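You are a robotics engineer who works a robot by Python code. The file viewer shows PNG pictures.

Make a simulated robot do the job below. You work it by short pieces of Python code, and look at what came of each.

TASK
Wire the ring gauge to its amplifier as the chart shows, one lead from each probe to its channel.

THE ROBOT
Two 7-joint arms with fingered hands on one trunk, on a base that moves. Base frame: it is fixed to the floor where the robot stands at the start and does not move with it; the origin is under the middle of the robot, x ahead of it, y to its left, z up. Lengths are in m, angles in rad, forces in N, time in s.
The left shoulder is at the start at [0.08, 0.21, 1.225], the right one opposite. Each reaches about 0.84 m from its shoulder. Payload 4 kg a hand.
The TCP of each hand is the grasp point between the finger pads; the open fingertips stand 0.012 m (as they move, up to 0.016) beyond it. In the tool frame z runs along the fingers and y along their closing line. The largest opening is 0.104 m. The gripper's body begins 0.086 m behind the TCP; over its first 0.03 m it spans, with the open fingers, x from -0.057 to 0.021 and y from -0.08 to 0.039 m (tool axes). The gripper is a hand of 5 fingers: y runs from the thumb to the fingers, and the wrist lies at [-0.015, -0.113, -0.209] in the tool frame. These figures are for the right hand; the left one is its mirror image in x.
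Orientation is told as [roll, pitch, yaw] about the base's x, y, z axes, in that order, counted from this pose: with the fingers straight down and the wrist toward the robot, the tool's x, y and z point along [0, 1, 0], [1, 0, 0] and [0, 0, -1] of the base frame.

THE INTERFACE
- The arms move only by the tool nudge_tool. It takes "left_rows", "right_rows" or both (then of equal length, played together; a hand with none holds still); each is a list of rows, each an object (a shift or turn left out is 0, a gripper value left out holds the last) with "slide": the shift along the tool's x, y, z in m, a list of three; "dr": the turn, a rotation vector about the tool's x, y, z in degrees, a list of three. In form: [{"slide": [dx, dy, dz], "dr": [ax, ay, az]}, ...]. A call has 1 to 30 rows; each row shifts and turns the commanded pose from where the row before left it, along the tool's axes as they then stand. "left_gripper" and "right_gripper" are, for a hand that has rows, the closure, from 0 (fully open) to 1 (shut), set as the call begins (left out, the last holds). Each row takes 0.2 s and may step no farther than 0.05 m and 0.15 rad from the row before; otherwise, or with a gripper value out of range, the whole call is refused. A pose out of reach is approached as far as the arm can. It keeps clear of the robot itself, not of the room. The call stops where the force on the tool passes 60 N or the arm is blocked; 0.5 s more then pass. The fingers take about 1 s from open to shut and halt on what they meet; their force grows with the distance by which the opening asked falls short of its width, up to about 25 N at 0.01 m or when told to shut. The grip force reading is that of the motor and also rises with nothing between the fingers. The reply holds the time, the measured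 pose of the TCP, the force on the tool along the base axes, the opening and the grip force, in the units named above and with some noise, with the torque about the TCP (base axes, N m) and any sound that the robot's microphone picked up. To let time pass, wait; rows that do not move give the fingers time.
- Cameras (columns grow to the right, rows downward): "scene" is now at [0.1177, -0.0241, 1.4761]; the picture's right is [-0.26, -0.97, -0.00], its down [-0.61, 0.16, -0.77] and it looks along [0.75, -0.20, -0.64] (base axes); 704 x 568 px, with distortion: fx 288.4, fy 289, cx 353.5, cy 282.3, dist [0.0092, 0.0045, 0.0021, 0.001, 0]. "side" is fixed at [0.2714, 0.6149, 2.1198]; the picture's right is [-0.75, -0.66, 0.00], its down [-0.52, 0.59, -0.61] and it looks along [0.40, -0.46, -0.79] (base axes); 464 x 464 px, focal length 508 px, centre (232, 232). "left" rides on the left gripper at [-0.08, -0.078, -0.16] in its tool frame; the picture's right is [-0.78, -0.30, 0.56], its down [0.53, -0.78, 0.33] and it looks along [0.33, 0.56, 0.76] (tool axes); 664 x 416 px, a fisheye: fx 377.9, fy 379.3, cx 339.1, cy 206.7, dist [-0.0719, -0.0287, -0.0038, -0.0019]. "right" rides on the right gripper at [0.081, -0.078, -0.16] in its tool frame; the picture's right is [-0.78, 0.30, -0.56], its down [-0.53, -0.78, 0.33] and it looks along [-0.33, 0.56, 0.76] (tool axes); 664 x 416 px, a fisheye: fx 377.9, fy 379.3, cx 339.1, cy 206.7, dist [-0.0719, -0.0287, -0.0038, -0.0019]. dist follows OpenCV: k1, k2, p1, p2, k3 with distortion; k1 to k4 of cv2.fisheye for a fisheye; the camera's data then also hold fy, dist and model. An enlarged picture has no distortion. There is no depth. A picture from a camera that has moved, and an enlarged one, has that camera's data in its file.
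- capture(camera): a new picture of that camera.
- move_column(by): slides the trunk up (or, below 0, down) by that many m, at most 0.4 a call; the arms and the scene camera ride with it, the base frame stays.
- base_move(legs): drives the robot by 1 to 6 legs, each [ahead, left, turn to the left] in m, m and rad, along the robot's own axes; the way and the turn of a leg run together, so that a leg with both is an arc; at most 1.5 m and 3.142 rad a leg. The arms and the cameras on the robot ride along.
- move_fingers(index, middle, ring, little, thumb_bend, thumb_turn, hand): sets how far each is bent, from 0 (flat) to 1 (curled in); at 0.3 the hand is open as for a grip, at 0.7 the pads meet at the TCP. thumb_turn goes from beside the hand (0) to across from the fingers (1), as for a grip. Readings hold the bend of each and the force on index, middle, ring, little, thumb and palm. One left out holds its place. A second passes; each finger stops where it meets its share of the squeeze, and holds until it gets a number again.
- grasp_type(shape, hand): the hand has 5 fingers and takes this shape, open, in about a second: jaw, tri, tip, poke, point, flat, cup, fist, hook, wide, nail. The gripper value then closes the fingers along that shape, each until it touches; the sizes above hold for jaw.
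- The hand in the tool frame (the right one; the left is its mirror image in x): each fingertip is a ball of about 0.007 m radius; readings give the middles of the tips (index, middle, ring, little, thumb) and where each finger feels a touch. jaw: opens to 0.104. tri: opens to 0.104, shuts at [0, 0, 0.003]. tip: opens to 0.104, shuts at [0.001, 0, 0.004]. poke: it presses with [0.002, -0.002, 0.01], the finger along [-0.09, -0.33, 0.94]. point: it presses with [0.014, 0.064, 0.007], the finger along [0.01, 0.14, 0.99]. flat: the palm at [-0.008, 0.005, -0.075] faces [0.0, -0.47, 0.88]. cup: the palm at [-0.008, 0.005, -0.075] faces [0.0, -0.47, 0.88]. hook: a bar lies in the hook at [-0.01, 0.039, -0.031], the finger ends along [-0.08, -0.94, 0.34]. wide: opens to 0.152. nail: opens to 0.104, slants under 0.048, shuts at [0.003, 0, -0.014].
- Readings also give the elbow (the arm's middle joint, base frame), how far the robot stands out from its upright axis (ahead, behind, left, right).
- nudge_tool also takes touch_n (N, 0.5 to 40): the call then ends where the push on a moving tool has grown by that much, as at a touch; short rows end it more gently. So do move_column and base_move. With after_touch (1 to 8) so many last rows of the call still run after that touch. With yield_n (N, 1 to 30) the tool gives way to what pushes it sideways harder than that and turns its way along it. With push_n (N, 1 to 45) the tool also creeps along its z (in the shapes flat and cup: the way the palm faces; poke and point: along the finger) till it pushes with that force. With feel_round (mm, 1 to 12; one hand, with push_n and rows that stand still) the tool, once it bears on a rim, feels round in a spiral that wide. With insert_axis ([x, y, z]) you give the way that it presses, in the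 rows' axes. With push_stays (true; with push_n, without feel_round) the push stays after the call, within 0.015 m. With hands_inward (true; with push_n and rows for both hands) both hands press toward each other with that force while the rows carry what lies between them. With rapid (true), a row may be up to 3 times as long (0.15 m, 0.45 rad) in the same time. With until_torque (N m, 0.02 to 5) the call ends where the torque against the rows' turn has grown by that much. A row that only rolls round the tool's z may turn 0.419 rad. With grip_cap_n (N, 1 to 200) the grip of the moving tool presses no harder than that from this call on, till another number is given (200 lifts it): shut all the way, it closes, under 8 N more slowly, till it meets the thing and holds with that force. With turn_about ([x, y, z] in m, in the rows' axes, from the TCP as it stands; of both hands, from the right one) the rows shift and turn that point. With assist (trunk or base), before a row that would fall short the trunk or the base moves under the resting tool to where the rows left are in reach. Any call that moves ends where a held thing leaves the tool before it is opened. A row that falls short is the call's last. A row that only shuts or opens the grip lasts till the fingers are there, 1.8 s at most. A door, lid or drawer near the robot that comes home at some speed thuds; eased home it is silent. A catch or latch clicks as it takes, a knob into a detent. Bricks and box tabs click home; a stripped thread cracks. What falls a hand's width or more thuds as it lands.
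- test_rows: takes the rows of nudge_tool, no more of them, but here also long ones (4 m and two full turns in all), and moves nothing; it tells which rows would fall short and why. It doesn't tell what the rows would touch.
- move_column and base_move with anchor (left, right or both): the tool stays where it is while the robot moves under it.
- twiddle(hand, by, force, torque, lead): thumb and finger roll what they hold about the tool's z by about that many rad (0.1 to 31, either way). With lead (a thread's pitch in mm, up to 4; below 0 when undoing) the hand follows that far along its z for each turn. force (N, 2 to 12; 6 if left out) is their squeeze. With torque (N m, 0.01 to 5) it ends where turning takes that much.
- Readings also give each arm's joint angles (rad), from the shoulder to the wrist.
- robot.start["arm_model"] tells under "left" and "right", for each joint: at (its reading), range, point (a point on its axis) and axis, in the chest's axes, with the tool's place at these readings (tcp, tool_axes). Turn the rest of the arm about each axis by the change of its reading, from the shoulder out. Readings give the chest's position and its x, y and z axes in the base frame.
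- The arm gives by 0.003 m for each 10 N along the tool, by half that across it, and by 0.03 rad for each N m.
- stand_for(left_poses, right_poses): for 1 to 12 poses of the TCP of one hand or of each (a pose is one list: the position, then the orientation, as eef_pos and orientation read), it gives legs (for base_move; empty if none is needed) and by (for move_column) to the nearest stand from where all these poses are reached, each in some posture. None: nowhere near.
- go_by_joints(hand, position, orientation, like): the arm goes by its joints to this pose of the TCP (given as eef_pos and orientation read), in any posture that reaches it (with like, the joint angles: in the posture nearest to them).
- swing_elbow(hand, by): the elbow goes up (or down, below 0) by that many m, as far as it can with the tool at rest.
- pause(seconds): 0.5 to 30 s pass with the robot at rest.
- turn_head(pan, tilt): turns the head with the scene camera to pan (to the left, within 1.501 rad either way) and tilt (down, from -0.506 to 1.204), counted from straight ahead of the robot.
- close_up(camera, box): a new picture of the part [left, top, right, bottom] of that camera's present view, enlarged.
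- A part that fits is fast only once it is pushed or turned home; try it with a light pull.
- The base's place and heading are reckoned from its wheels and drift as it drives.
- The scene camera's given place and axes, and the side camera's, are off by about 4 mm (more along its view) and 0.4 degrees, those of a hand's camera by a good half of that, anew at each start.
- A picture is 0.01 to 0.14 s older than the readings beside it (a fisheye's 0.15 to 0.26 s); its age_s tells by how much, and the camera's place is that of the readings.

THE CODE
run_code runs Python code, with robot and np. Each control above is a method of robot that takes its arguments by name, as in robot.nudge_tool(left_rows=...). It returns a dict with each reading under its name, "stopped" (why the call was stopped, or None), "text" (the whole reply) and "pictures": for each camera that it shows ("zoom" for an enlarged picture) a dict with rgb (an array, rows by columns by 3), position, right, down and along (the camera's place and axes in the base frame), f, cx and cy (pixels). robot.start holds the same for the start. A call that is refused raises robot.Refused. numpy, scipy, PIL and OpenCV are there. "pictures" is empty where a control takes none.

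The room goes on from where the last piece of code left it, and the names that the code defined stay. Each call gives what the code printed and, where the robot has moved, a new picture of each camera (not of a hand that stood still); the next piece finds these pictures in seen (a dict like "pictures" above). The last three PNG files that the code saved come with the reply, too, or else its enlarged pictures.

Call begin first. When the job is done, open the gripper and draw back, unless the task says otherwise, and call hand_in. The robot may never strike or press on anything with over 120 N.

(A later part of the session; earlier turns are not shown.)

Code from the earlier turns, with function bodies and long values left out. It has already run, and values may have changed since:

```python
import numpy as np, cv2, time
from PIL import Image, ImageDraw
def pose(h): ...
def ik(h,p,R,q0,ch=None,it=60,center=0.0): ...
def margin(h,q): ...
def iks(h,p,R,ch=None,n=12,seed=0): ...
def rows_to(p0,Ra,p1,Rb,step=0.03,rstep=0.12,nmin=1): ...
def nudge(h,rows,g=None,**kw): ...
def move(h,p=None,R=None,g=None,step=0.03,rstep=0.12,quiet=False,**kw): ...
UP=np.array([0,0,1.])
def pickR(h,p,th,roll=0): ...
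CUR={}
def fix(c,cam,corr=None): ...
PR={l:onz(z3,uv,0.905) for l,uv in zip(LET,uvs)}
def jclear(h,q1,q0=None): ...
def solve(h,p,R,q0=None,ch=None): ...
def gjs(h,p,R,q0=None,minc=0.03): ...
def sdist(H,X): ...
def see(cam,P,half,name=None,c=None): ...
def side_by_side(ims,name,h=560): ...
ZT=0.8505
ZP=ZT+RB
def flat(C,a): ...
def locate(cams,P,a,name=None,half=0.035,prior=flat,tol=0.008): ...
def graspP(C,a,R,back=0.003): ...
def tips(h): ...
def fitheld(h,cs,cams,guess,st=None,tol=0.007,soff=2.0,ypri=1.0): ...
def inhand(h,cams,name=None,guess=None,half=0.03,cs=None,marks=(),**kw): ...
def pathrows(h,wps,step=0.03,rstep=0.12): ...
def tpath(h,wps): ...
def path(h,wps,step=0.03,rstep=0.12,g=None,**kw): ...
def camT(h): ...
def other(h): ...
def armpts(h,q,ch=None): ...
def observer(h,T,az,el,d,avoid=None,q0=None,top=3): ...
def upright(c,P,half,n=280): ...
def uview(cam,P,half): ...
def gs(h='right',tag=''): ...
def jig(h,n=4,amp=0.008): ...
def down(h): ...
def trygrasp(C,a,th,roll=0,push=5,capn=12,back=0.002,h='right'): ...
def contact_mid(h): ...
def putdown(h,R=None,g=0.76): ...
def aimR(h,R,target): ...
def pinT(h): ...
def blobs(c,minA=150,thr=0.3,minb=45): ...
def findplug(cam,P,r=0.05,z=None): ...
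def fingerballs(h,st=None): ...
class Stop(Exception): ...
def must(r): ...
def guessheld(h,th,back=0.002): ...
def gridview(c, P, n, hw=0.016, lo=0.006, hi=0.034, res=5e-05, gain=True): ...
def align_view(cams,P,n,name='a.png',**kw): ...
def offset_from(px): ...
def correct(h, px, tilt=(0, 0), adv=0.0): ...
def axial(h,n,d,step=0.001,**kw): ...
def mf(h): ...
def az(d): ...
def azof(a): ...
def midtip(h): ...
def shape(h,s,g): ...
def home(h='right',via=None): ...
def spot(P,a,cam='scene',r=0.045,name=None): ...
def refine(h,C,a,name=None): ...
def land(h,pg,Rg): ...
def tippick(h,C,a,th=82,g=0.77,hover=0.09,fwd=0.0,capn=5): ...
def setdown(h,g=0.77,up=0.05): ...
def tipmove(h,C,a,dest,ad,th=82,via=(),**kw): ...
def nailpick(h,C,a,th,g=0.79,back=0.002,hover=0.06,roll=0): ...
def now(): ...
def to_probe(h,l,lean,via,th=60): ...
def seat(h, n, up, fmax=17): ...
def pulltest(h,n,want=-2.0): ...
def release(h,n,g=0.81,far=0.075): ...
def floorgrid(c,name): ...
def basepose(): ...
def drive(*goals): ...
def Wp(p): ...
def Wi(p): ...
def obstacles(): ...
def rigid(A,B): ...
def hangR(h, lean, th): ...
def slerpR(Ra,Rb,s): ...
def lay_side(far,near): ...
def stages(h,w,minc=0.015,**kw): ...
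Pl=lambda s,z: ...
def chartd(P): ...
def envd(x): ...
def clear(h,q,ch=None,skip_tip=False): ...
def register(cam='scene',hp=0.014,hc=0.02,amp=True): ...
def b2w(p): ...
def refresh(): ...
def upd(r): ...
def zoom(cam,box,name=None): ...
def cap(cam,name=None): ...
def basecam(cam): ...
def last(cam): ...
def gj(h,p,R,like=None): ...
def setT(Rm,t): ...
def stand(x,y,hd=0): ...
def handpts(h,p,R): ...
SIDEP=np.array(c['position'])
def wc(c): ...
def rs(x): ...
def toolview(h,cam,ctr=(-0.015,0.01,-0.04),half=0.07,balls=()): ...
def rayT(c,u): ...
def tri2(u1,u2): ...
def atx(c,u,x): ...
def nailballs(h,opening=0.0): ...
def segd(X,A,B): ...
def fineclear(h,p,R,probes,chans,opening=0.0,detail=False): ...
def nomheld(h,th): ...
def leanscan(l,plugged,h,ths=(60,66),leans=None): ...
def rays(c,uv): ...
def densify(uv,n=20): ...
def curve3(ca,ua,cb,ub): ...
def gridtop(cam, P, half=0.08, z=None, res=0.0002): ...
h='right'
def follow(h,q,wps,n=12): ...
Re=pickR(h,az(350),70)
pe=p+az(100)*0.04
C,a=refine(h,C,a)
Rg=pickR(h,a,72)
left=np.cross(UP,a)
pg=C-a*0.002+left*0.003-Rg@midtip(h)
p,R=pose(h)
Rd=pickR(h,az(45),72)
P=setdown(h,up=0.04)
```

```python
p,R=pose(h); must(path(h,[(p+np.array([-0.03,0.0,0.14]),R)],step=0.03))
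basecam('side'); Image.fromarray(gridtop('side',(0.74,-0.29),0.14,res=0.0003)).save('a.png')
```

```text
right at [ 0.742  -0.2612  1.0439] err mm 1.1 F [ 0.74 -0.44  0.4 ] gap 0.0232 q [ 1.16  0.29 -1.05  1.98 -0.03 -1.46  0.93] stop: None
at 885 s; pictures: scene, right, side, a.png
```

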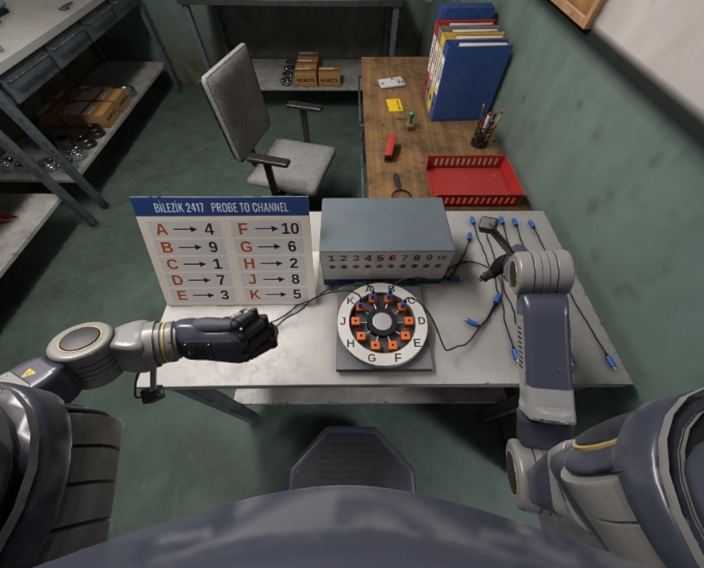

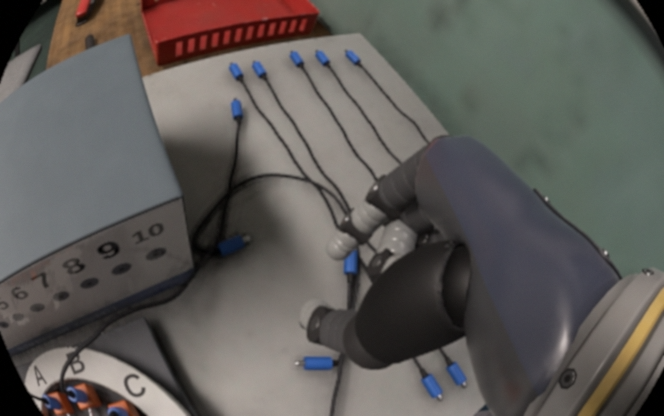

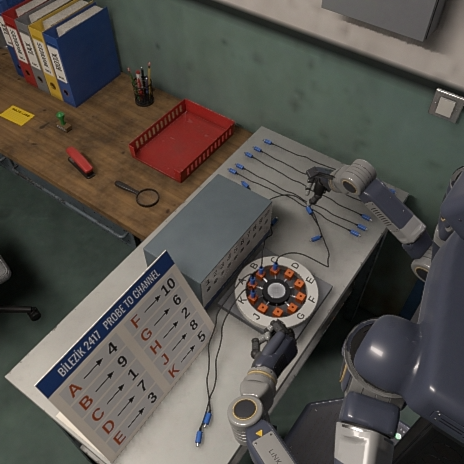

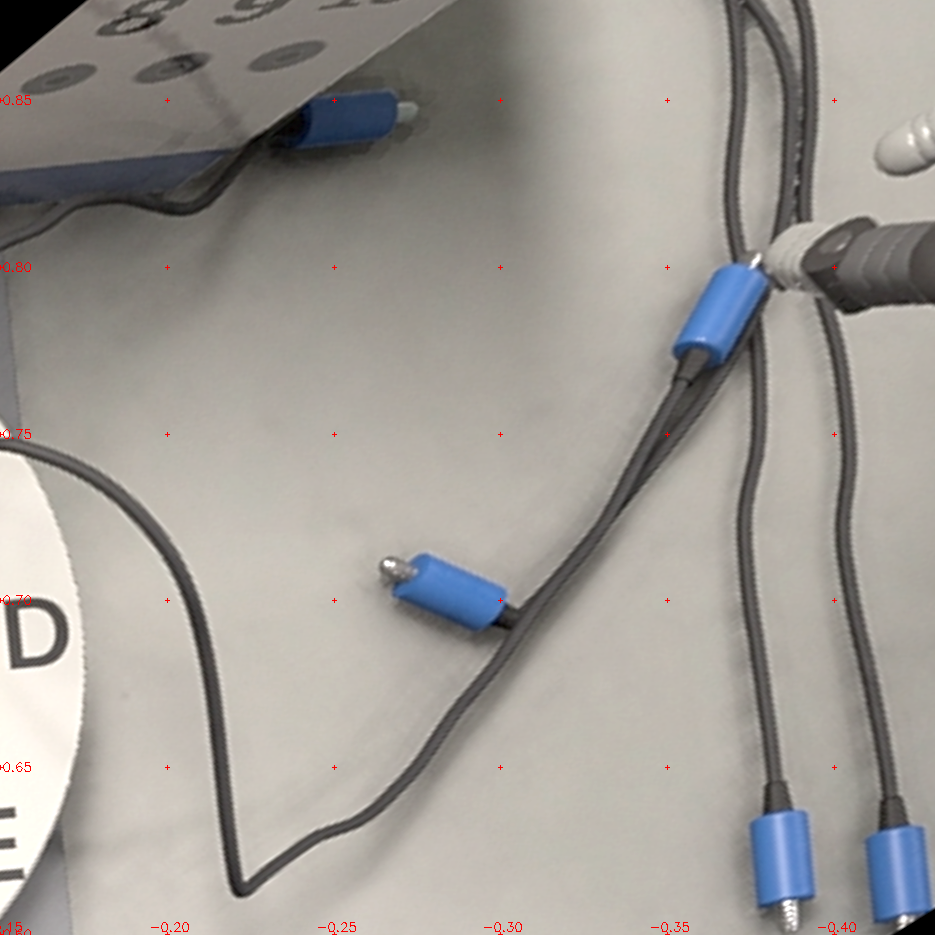

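```python
C,a=spot(np.array([0.786,-0.365,ZP]),az(332),cam='side',r=0.035)
shape(h,'nail',0.79); th=62
Rg=pickR(h,a,th); pg=C-a*0.002-Rg@midtip(h)
stages(h,[(pg+UP*0.09,Rg),(pg+UP*0.016,Rg)],step=0.03,rstep=0.14)
C,a=refine(h,C,a,'a.png')
```

```text
spot [ 0.785  -0.3654  0.8575] az 331 [(174, 0.83)] others []
right at [ 0.7866 -0.3685  0.9336] err mm 1.0 F [-0.83  0.33  0.3 ] gap 0.0224 q [ 0.63  0.54 -0.82  1.18 -0.4  -1.67  2.4 ] stop: None
   clear (0.076, 'amp', 8)
right at [ 0.7873 -0.3659  0.8595] err mm 1.7 F [-0.64  0.45  0.4 ] gap 0.0224 q [ 0.55  0.52 -0.81  0.93 -0.41 -1.48  2.55] stop: None
   clear (0.02, 'table', 2)
refine [ 0.7863 -0.3648  0.8575] az 330 [(164, 0.77)] shift mm 1.4
at 893 s; pictures: scene, right, side, a.png
```

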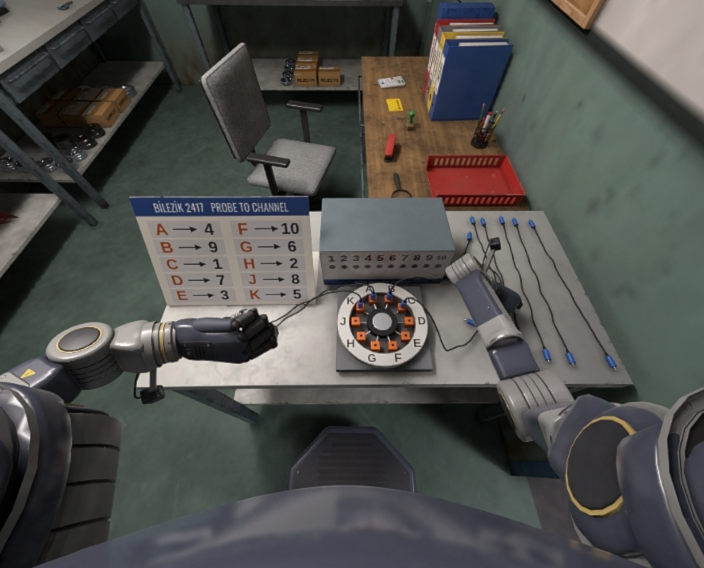

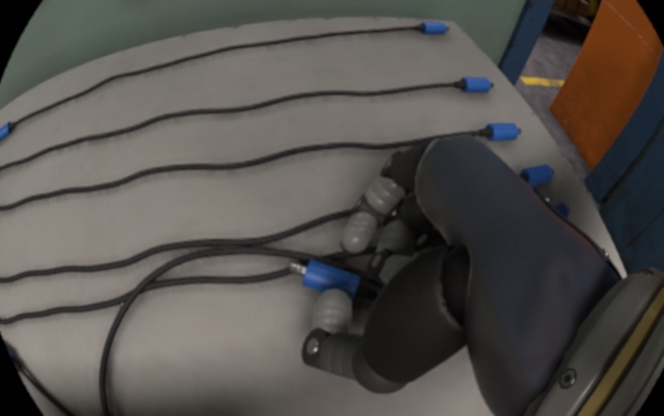

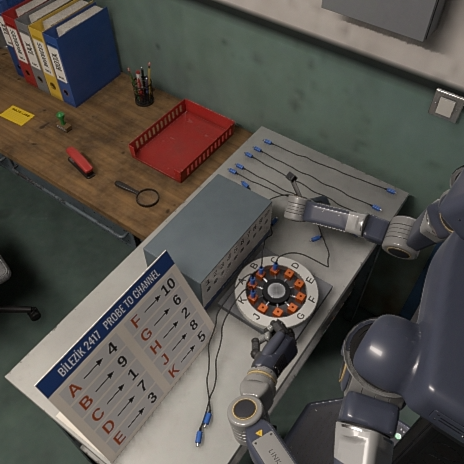

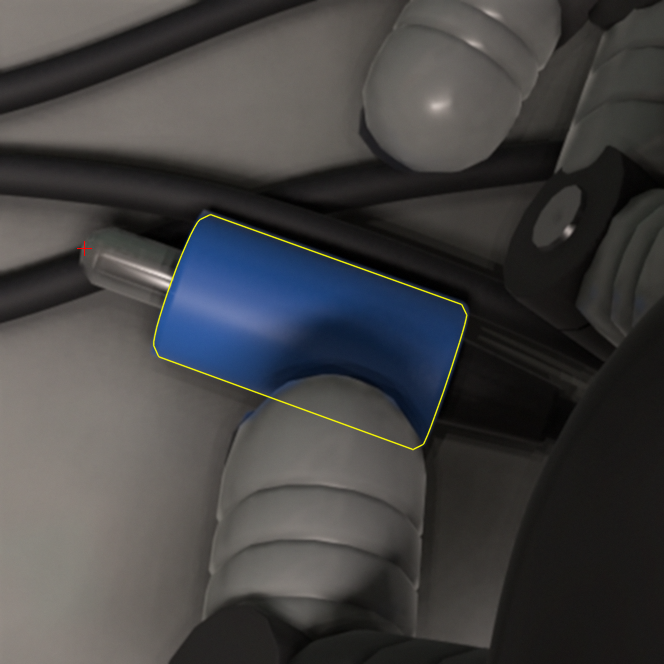

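```python
Rg=pickR(h,a,th); left=np.cross(UP,a); pg=C-a*0.002+left*0.002-Rg@midtip(h)
z=land(h,pg,Rg)
nudge(h,[{}]*6,g=1.0,grip_cap_n=5,push_n=3,insert_axis=down(h)); gs(h,'shut'); print(tips(h))
p,R=pose(h); move(h,p+UP*0.016,step=0.005,quiet=True); nudge(h,[{}]*2,g=1.0,grip_cap_n=12); gs(h,'lift')
guessheld(h,th+3,0.002); inhand(h,[h],'a.png',th0=62)
```

```text
landed tips z 0.8603 0.8613 [0.0, 0.0, 0.0, 0.0, 0.0, 0.1] touch
shut gap 0.0114 f [0.1, 0.0, 0.0, 0.1, 5.9, 0.1] tips [ 0.0042  0.0113 -0.0144] [ 0.0031 -0.0149 -0.015 ] touch [None, None, None, None, [0.0049, -0.0093, -0.0095]] 
(array([ 0.7804, -0.3738,  0.8618]), array([ 0.7923, -0.3505,  0.8619]))
lift gap 0.0085 f [7.3, 0.0, 0.0, 0.1, 10.8, 0.1] tips [ 0.0043  0.0102 -0.0147] [ 0.0016 -0.015  -0.013 ] touch [[-0.0012, 0.0042, -0.0089], None, None, None, [-0.0026, -0.0102, -0.0072]] 
in hand [ 0.0007 -0.0032  0.0013] [ 0.8683 -0.1765  0.4636] theta 61.9 [(127, 0.64)] offs mm [array([0., 0., 0.])]
at 904 s; pictures: scene, right, side, a.png
```

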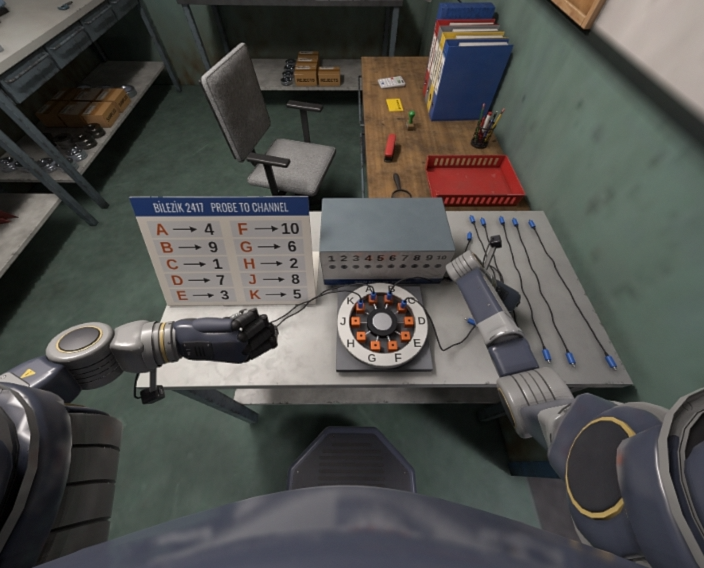

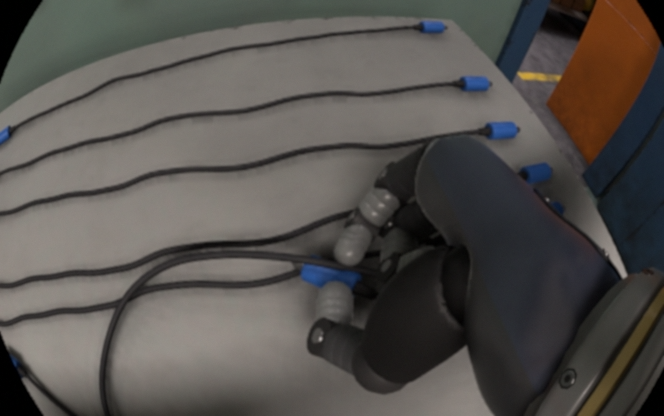

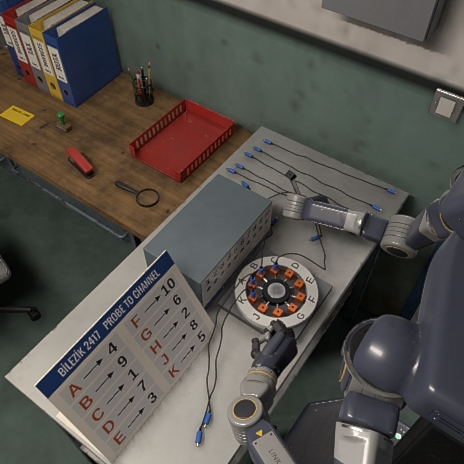

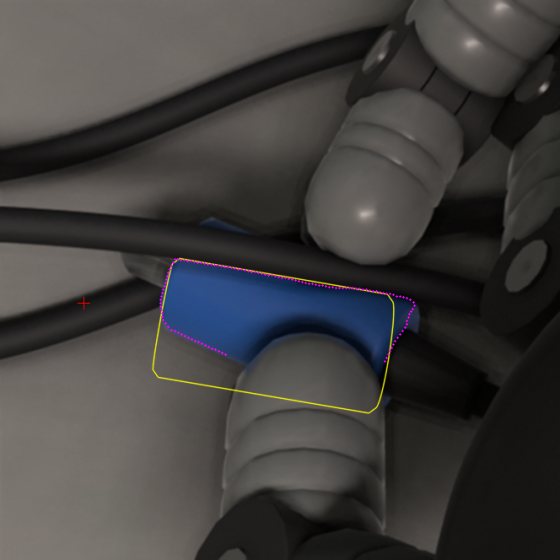

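```python
p,R=pose(h); nudge(h,rows_to(p,R,p-UP*0.02,R,0.003),touch_n=1.5); nudge(h,[{}]*3,g=0.72); gs(h)
p,R=pose(h); must(path(h,[(p+UP*0.03,R)],step=0.006,touch_n=3)); must(path(h,[(p+np.array([-0.05,0.0,0.17]),pickR(h,az(40),70))],step=0.03))
basecam('side'); Image.fromarray(gridtop('side',(0.74,-0.29),0.14,res=0.0003)).save('a.png')
```

```text
gap 0.0292 f [0.0, 0.0, 0.0, 0.1, 0.0, 0.1] tips [ 0.0015  0.0224 -0.0141] [ 0.002  -0.0225 -0.0146] touch None 
right at [ 0.7888 -0.3653  0.8815] err mm 2.6 F [ 0.49  0.14 -0.1 ] gap 0.0292 q [ 0.55  0.53 -0.77  1.   -0.41 -1.54  2.51] stop: None
right at [ 0.7414 -0.3644  1.0197] err mm 0.7 F [-0.06 -0.51 -0.6 ] gap 0.0291 q [ 1.28  0.28 -0.85  1.84  0.11 -1.3   0.7 ] stop: None
at 911 s; pictures: scene, right, side, a.png
```

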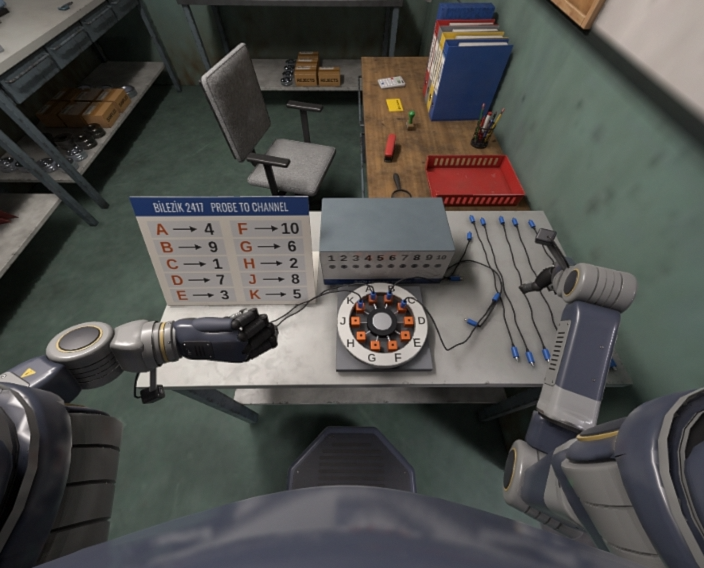

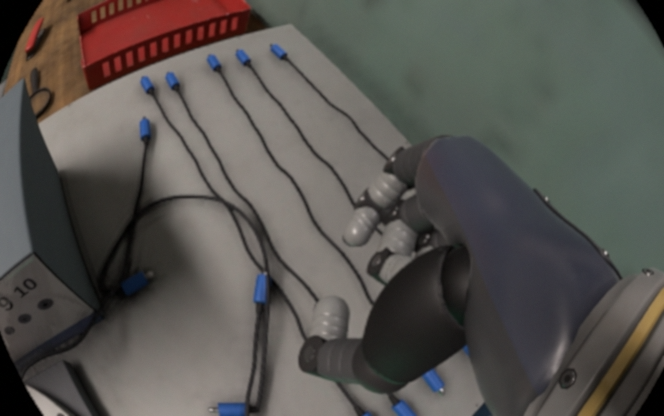

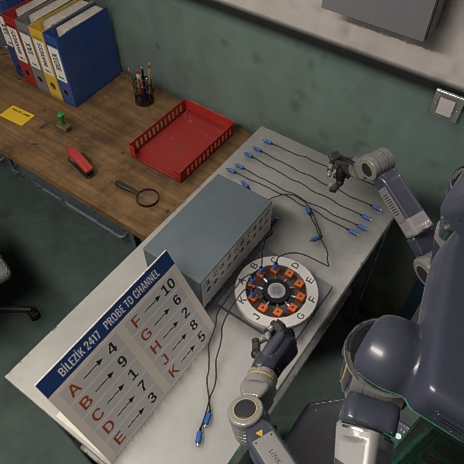

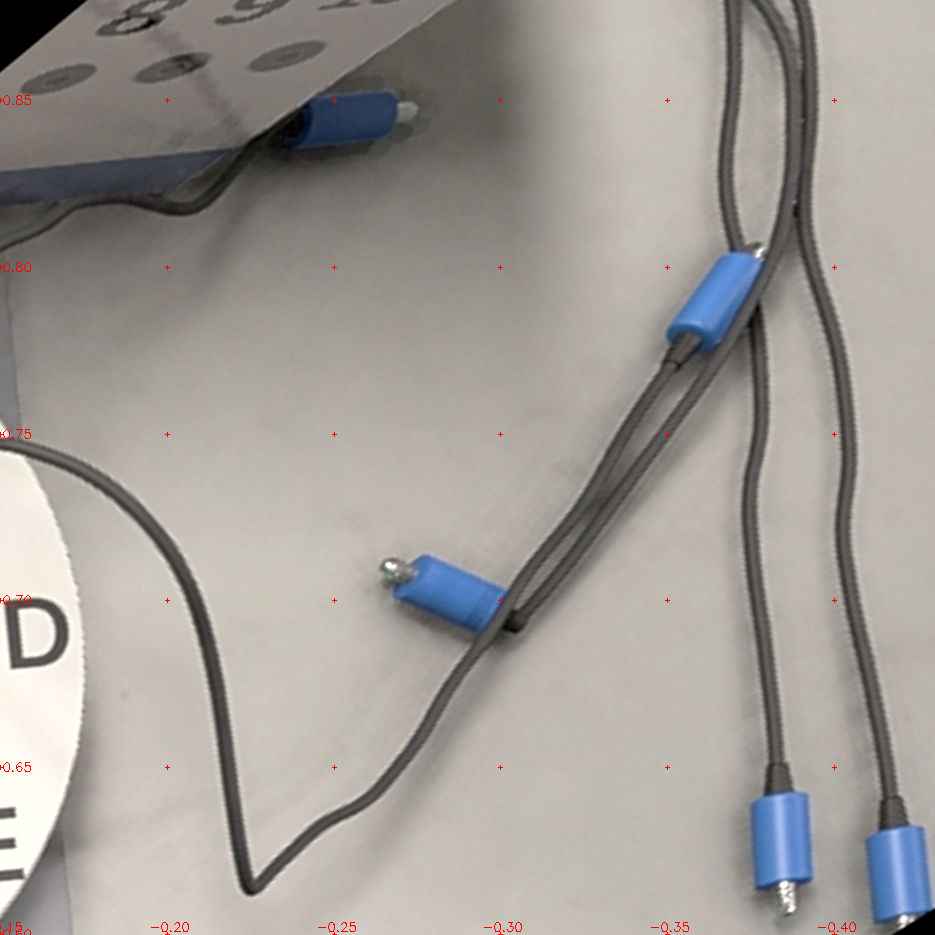

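```python
basecam('scene')
ims=[gridtop(cam,(0.68,-0.28),0.055,z=ZT+0.002) for cam in('side','scene')]
Image.fromarray(np.hstack(ims)).save('a.png'); print(fix(CUR['scene'],'scene')['position'],SIDEP)
```

```text
[0.3391 0.0137 1.5876] [0.2714 0.6148 2.1198]
at 911 s; pictures: a.png
```

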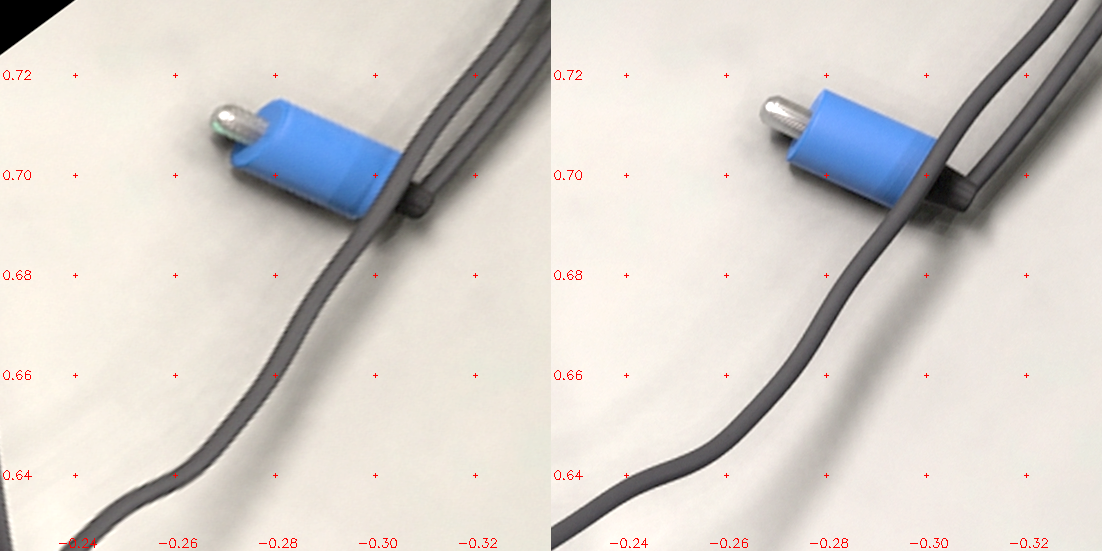

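```python
shape(h,'tip',0.8); Rg=pickR(h,az(148),88); m=midtip(h)
p1=np.array([0.668,-0.276,ZT+0.009])-Rg@m
stages(h,[(p1+UP*0.12,Rg),(p1+UP*0.025,Rg)],step=0.035,rstep=0.14)
must(move(h,p1,Rg,step=0.006,touch_n=3))
nudge(h,[{}]*3,g=1.0,grip_cap_n=5); gs(h)
must(path(h,[(p1+np.array([0,0,0.03]),Rg),(p1+np.array([0.012,0.02,0.05]),Rg),(np.array([0.69,-0.215,p1[2]+0.05]),Rg)],step=0.008,touch_n=3))
basecam('side'); Image.fromarray(gridtop('side',(0.74,-0.29),0.14,res=0.0003)).save('a.png')
```

```text
right at [ 0.6688 -0.2759  0.9816] err mm 1.8 F [ 0.41 -0.17 -0.3 ] gap 0.0197 q [ 1.46  0.51 -1.08  1.62  1.08 -1.62 -1.12] stop: None
   clear (0.123, 'amp', 2)
right at [ 0.6672 -0.276   0.8911] err mm 3.1 F [ 0.02 -0.2   0.1 ] gap 0.0197 q [ 1.47  0.39 -1.12  1.41  0.97 -1.46 -1.33] stop: None
   clear (0.079, 'table', 2)
right at [ 0.6685 -0.2756  0.862 ] err mm 1.3 deg 0.2 F [ 0.23 -0.38  0.8 ] stop: None
 gap 0.0003 f [0.0, 0.0, 0.0, 0.1, 0.0, 0.0] tips [0.0023 0.0046 0.0041] [ 0.0004 -0.0041  0.0031] touch None 
right at [ 0.6892 -0.2139  0.9126] err mm 1.5 F [-0.14 -0.71  0.3 ] gap 0.0003 q [ 1.33  0.38 -1.13  1.5   0.94 -1.41 -1.14] stop: None
at 927 s; pictures: scene, right, side, a.png
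```

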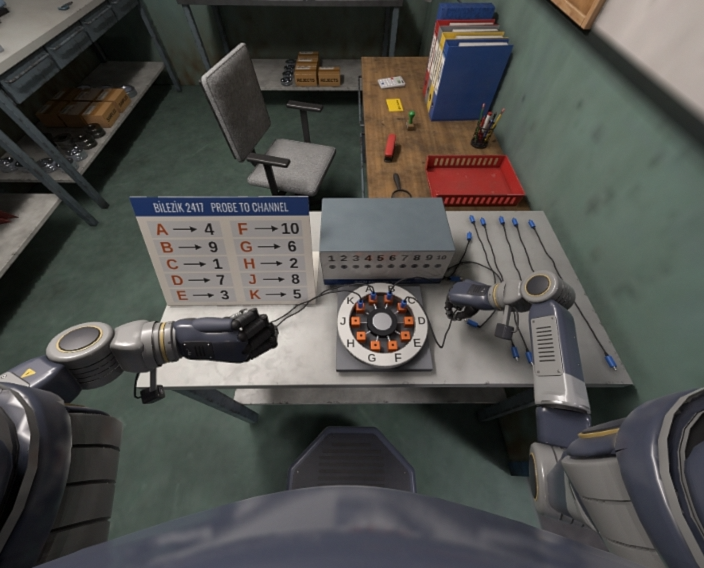

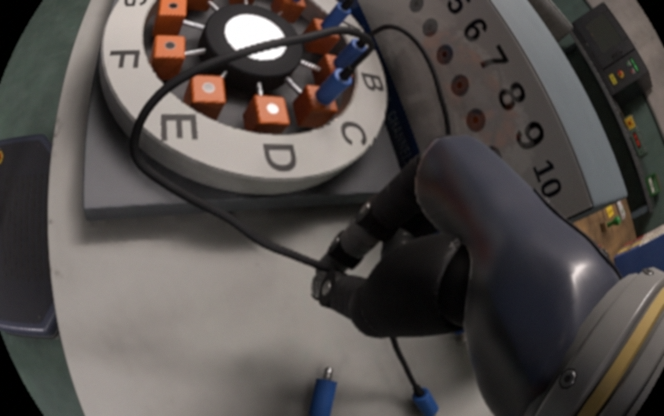

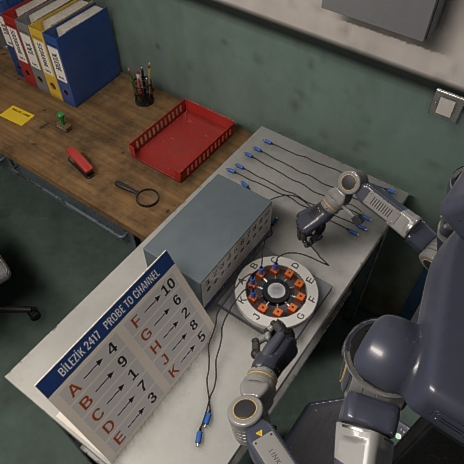

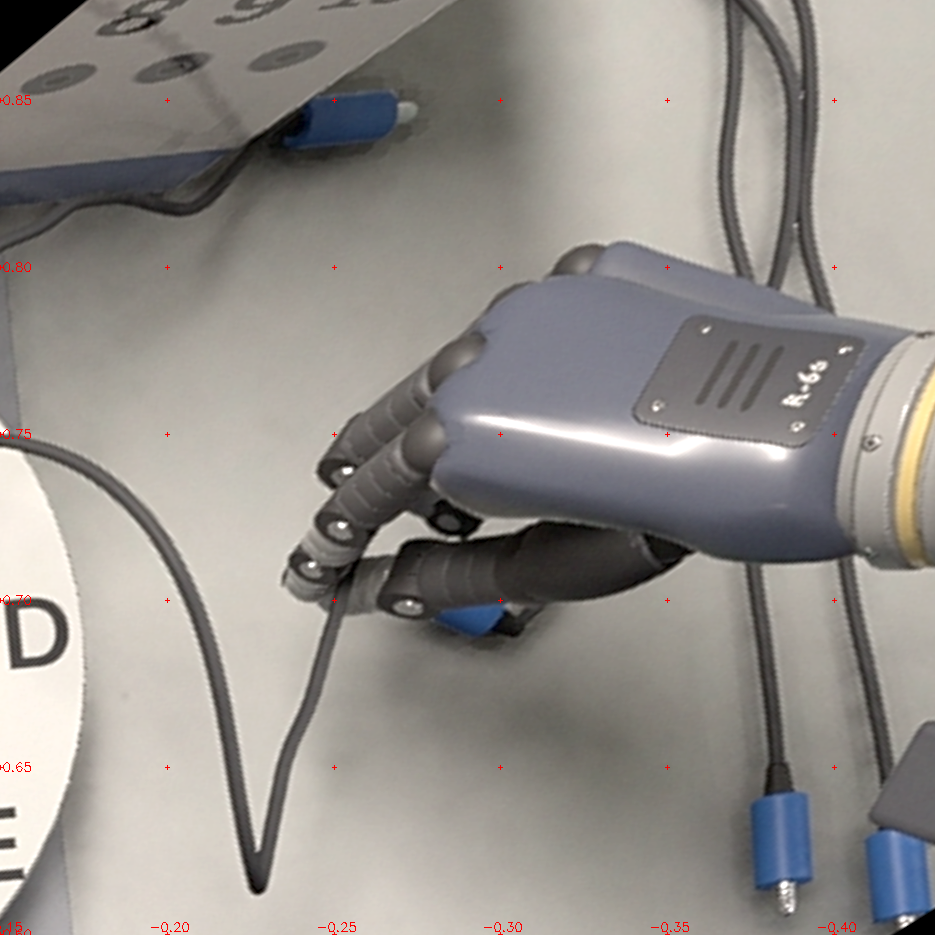

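```python
p,R=pose(h)
must(path(h,[(np.array([0.70,-0.215,p1[2]+0.002]),pickR(h,az(165),88))],step=0.008,touch_n=3))
nudge(h,[{}]*3,g=0.72); p,R=pose(h)
must(path(h,[(p+UP*0.06,R)],step=0.012,touch_n=2)); must(path(h,[(np.array([0.66,-0.36,1.05]),pickR(h,az(100),80))],step=0.035))
basecam('side'); Image.fromarray(gridtop('side',(0.74,-0.29),0.14,res=0.0003)).save('a.png')
```

```text
right at [ 0.7005 -0.2147  0.8664] err mm 1.3 F [ 0.45  0.64 -0.4 ] gap 0.0003 q [ 1.14  0.52 -1.13  1.19  1.13 -1.37 -1.44] stop: None
right at [ 0.699  -0.2152  0.9261] err mm 1.6 F [-0.15  0.59  0.4 ] gap 0.0305 q [ 1.17  0.57 -1.13  1.36  1.15 -1.48 -1.31] stop: None
right at [ 0.6627 -0.3597  1.049 ] err mm 2.9 F [-0.53  0.36 -0.2 ] gap 0.0305 q [ 1.58  0.49 -0.87  1.8   0.92 -1.62 -0.44] stop: None
at 936 s; pictures: scene, right, side, a.png
```

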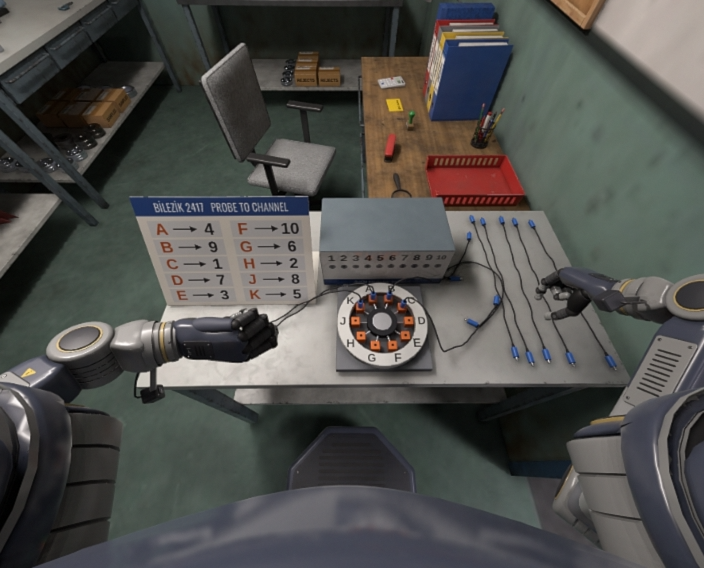

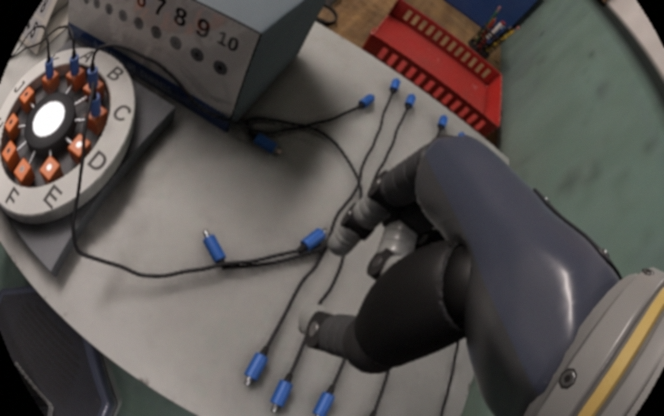

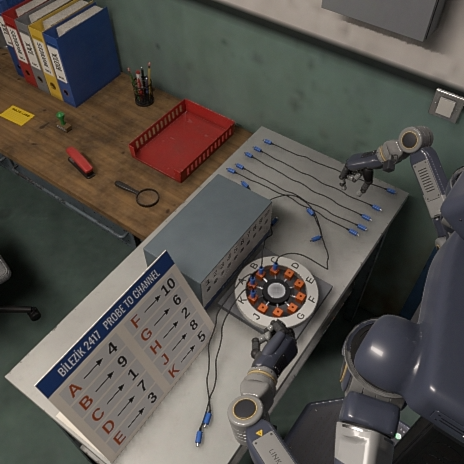

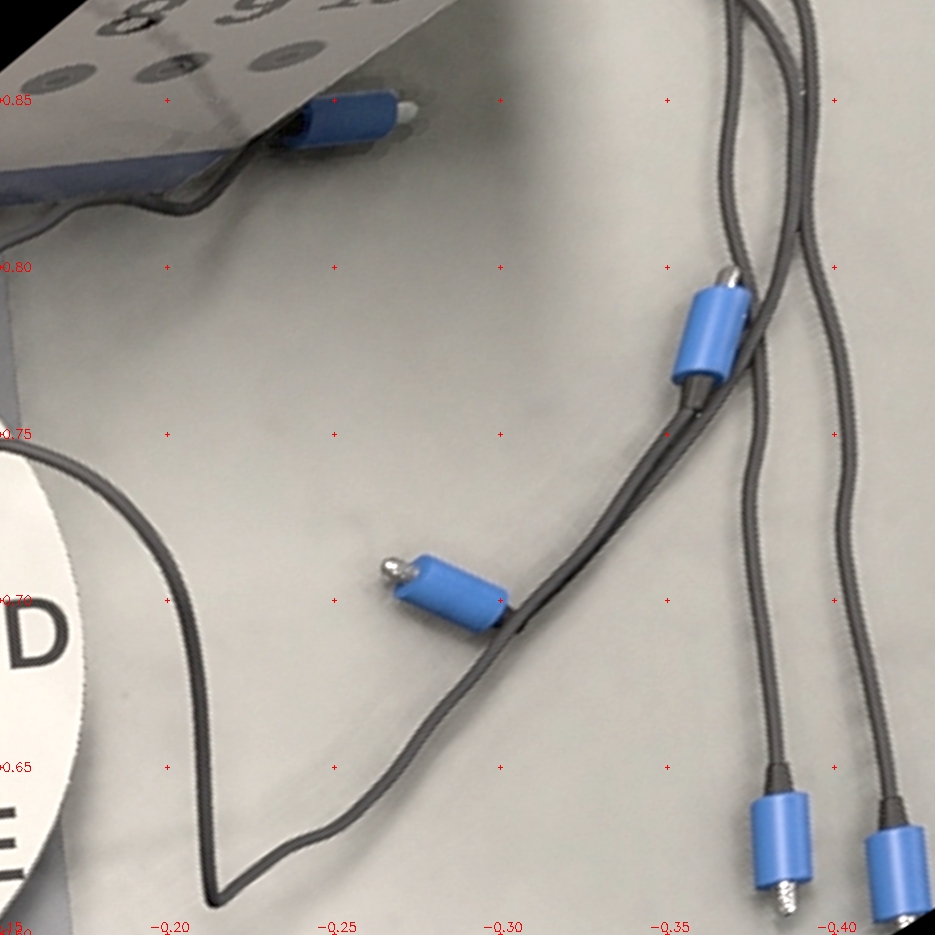

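```python
basecam('scene')
ims=[gridtop(cam,(0.68,-0.28),0.055,z=ZT+0.002) for cam in('side','scene')]
Image.fromarray(np.hstack(ims)).save('a.png')
R0=pickR(h,az(335),85); p0=np.array([0.672,-0.28,0.863])
W=[(p0+UP*0.1,R0),(p0,R0),(np.array([0.67,-0.25,1.02]),R0),(np.array([0.67,-0.17,1.14]),pickR(h,az(10),85)),(np.array([0.65,-0.03,1.16]),pickR(h,az(60),85)),(np.array([0.63,0.10,1.10]),pickR(h,az(105),85)),(np.array([0.61,0.16,0.99]),pickR(h,az(112),85)),(np.array([0.605,0.175,0.89]),pickR(h,az(112),85))]
print(tpath(h,W)); top=PR['C']+UP*0.036
print([round(float(np.linalg.norm(w[0]-top)),3) for w in W])
```

```text
right hand would fall short: row 4, 5, 6, 7, 8 (row 4: joint 1, 6 at its end (1 is at the shoulder); short by 0.076 m and 0.314 rad; the last pose is in reach with the trunk moved by -0.15 m; with assist the robot looks for a place from which the rows are in reach)
[0.199, 0.208, 0.19, 0.228, 0.245, 0.267, 0.276, 0.289]
at 936 s; pictures: scene, side, a.png
```

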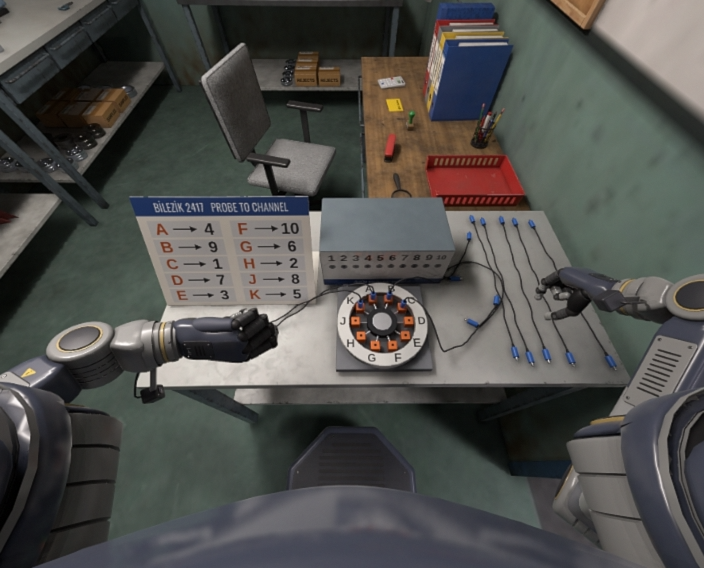

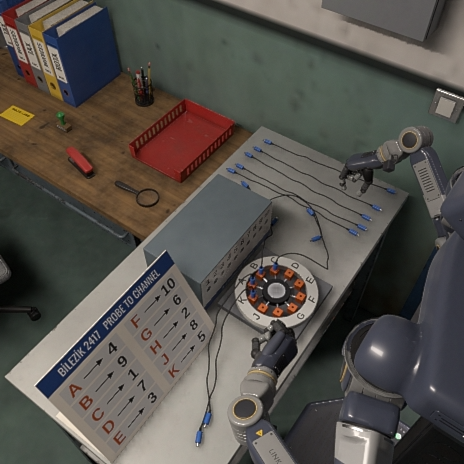

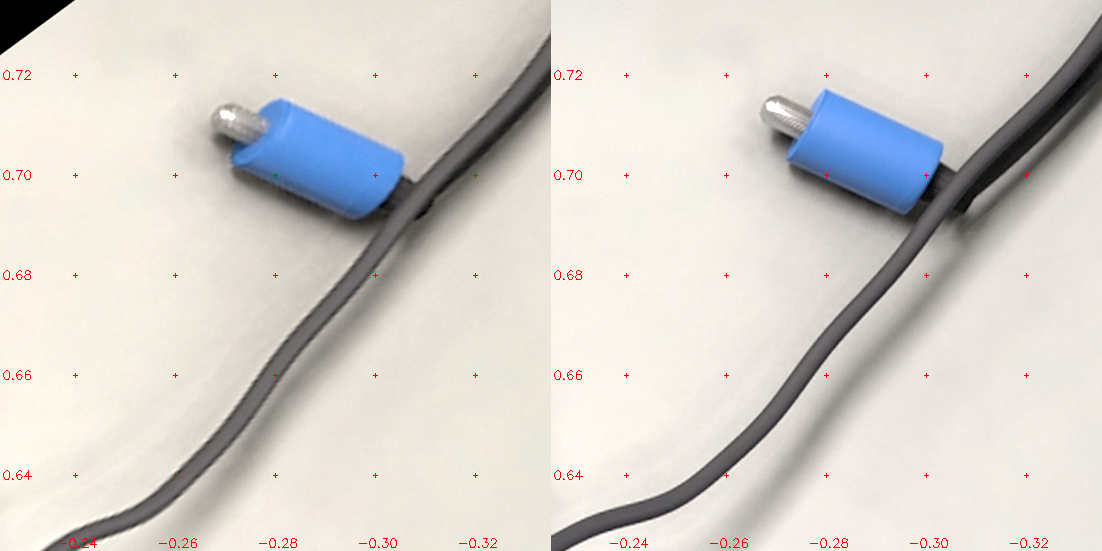

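```python
hl='left'; pl_,Rl=pose(hl); print(tpath(hl,[(np.array([0.50,0.45,1.12]),Rl)]))
p0=np.array([0.668,-0.2815,0.863]); R0=pickR(h,az(322),80)
q0,e=solve(h,p0,R0,np.array([0.5,0.3,-0.7,1.3,-0.4,-1.5,2.5])); print(np.round(q0,2),e,margin(h,q0),fineclear(h,p0,R0,list('ABCK'),[],0.02,detail=True))
pts=[(np.array([0.66,-0.27,0.96]),330),(np.array([0.64,-0.20,1.05]),360),(np.array([0.62,-0.06,1.08]),50),(np.array([0.61,0.07,1.07]),95),(np.array([0.61,0.15,0.99]),112),(np.array([0.605,0.175,0.89]),112)]
q=q0; W=[]
for P_,d in pts:
    best=None
    for th_ in (60,75,90,105):
        for roll in (-40,-20,0,20,40):
            R_=pickR(h,az(d),th_,roll); q1,e=ik(h,P_,R_,q,center=0.3,it=40)
            if e<0.001:
                sc=min(margin(h,q1),0.4)-0.002*abs(roll)-0.002*abs(th_-85)
                if best is None or sc>best[0]: best=(sc,th_,roll,q1,R_)
    print(P_,d,best[:3],np.round(best[3],2)); q=best[3]; W.append((P_,best[4]))
```

```text
left hand would fall short: row 1 (row 1: joint 1, 3 at its end (1 is at the shoulder); short by 0.204 m and 0.0 rad; another posture of the arm reaches the last pose; with assist the robot looks for a place from which the rows are in reach)
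[-0.35  0.31  0.47  1.22 -0.75 -1.77  2.24] 1.1170288408712725e-07 0.235269077884664 [(0.0201, 'table', 0), (0.0625, 'amp', 5), (0.0858, 'ring', 4), (0.1011, 'C', 5)]
[ 0.66 -0.27  0.96] 330 (0.31591049528043613, 90, 0) [-0.83  0.73  1.36  1.48 -1.36 -1.68  1.6 ]
[ 0.64 -0.2   1.05] 360 (0.39, 90, 0) [-1.27  0.98  1.53  1.86 -1.58 -1.48  1.1 ]
[ 0.62 -0.06  1.08] 50 (0.35000000000000003, 90, 20) [-1.46  1.32  1.59  2.   -1.41 -1.37  0.25]
[0.61 0.07 1.07] 95 (0.31000000000000005, 60, 20) [-1.47  1.43  1.84  2.   -0.77 -1.36 -0.43]
[0.61 0.15 0.99] 112 (0.31000000000000005, 60, 20) [-1.44  1.26  1.9   1.6  -0.67 -1.25 -0.49]
[0.605 0.175 0.89 ] 112 (0.31000000000000005, 60, 20) [-1.44  1.02  1.92  1.31 -0.47 -1.05 -0.41]
at 936 s; pictures: scene, side
```

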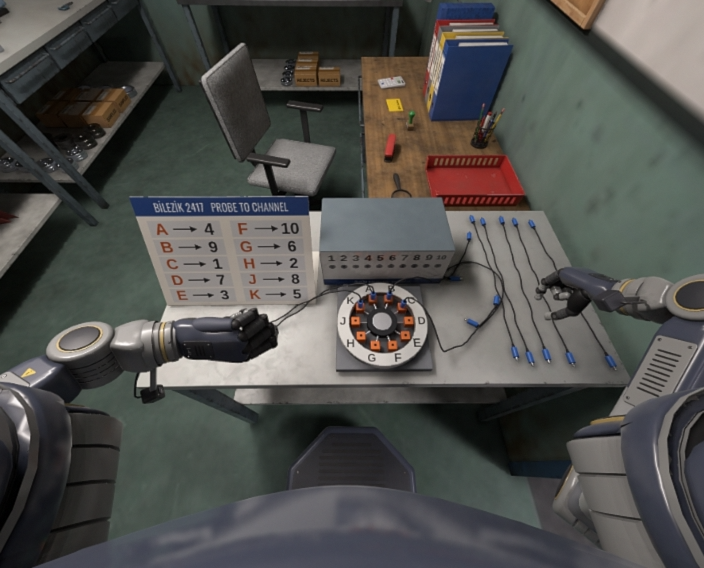

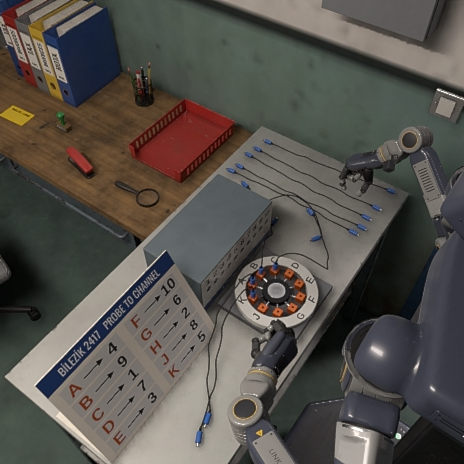

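```python
for d,th_,roll in [(270,70,30),(300,70,30),(250,60,30),(270,90,45)]:
    R_=pickR(hl,az(d),th_,roll); P_=np.array([0.50,0.47,1.12])
    for q in iks(hl,P_,R_,n=8)[:3]: print(d,th_,roll,np.round(q,2),round(margin(hl,q),2),jclear(hl,q))
W=[(p0+UP*0.1,R0),(p0,R0)]+[(P_,pickR(h,az(d),t_,r_)) for (P_,d),(t_,r_) in zip(pts,[(70,0),(60,0),(70,-20),(85,-25),(85,-15),(85,0)])]
print(tpath(h,W))
```

```text
270 70 30 [-0.73 -0.77  1.76  1.75 -1.23  1.36  2.26] 0.39 (0.189, 'table', 7)
270 70 30 [ 1.49  0.33 -0.03  1.75  1.38 -1.97 -0.84] 0.04 (0.174, 'chart', 0)
270 70 30 [ 1.48  0.33 -0.01  1.75 -1.77  1.97  2.3 ] 0.03 (0.217, 'table', 7)
300 70 30 [-0.13 -0.45  1.4   2.13  1.41 -1.17 -0.56] 0.44 (0.188, 'chart', 0)
300 70 30 [ 0.32 -0.05  1.19  2.13  1.2  -1.56 -0.67] 0.44 (0.187, 'table', 7)
300 70 30 [ 0.73 -0.03  0.8   2.13  1.18 -1.59 -0.68] 0.42 (0.197, 'table', 7)
250 60 30 [-1.13 -0.95  1.84  1.33 -0.96  1.67  2.08] 0.2 (0.113, 'table', 9)
250 60 30 [ 1.78  0.68 -0.72  1.33  1.79 -1.97 -0.92] 0.04 (0.116, 'chart', 0)
250 60 30 [ 1.83  1.69 -2.31  1.33  0.13  1.36  1.4 ] 0.03 (0.207, 'table', 0)
270 90 45 [-0.23 -0.57  1.43  1.92 -1.25  1.17  1.87] 0.58 (0.192, 'table', 7)
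270 90 45 [ 1.04  0.04  0.57  1.92 -1.68  1.74  1.93] 0.26 (0.204, 'table', 7)
270 90 45 [ 1.03  0.04  0.58  1.92  1.46 -1.74 -1.21] 0.26 (0.2, 'chart', 0)
right hand would fall short: row 5, 6, 7, 8 (row 5: joint 6 at its end (1 is at the shoulder); short by 0.089 m and 0.559 rad; the last pose is in reach with the trunk moved by -0.2 m; with assist the robot looks for a place from which the rows are in reach)
at 936 s; pictures: scene, side
```

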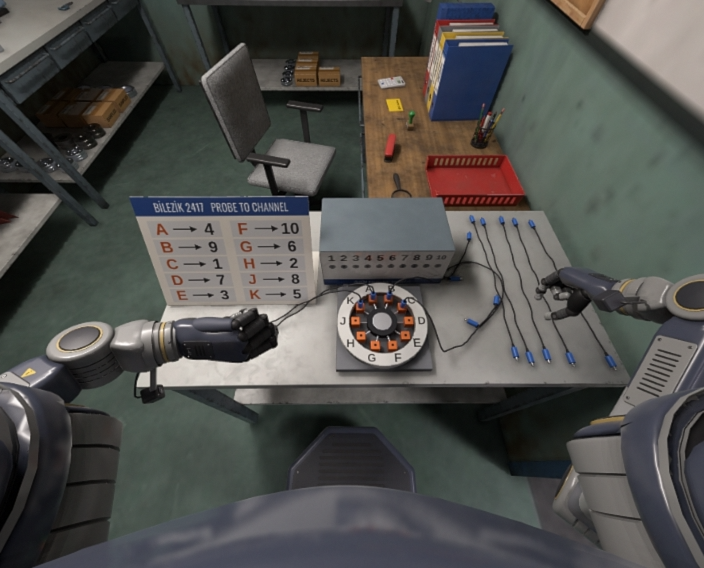

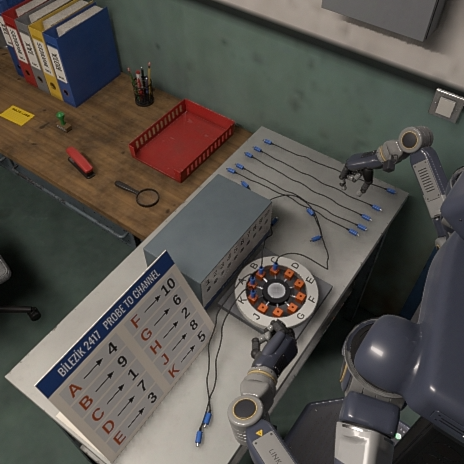

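```python
LPARK=(np.array([0.50,0.47,1.12]),pickR(hl,az(300),70,30),np.array([0.32,-0.05,1.19,2.13,1.2,-1.56,-0.67]))
must(gjs(hl,*LPARK))
def greedy(h,W,pts,opts):
    W=list(W)
    for P_,d in pts:
        for t_,r_ in opts:
            w=(P_,pickR(h,az(d),t_,r_))
            if 'short' not in tpath(h,W+[w]): W.append(w); print(P_,d,t_,r_); break
        else: print('fail',P_); return None
    return W
pts=[(np.array([0.67,-0.27,0.96]),330),(np.array([0.66,-0.20,1.05]),360),(np.array([0.65,-0.06,1.08]),50),(np.array([0.63,0.07,1.07]),95),(np.array([0.61,0.15,0.99]),112),(np.array([0.605,0.175,0.89]),112)]
W=greedy(h,[(p0+UP*0.1,R0),(p0,R0)],pts,[(75,15),(60,20),(60,35),(45,35),(75,0),(45,50)])
```

```text
plan [-0.09 -0.36  1.42  2.13  1.36 -1.26 -0.58] e 0.0000 clear (0.188, 'table', 7)
Traceback (most recent call last):
  File "code145", line 2, in <module>
    must(gjs(hl,*LPARK))
         ~~~^^^^^^^^^^^
Refused: it found no way there; nothing moved
at 936 s; pictures: scene, side
```

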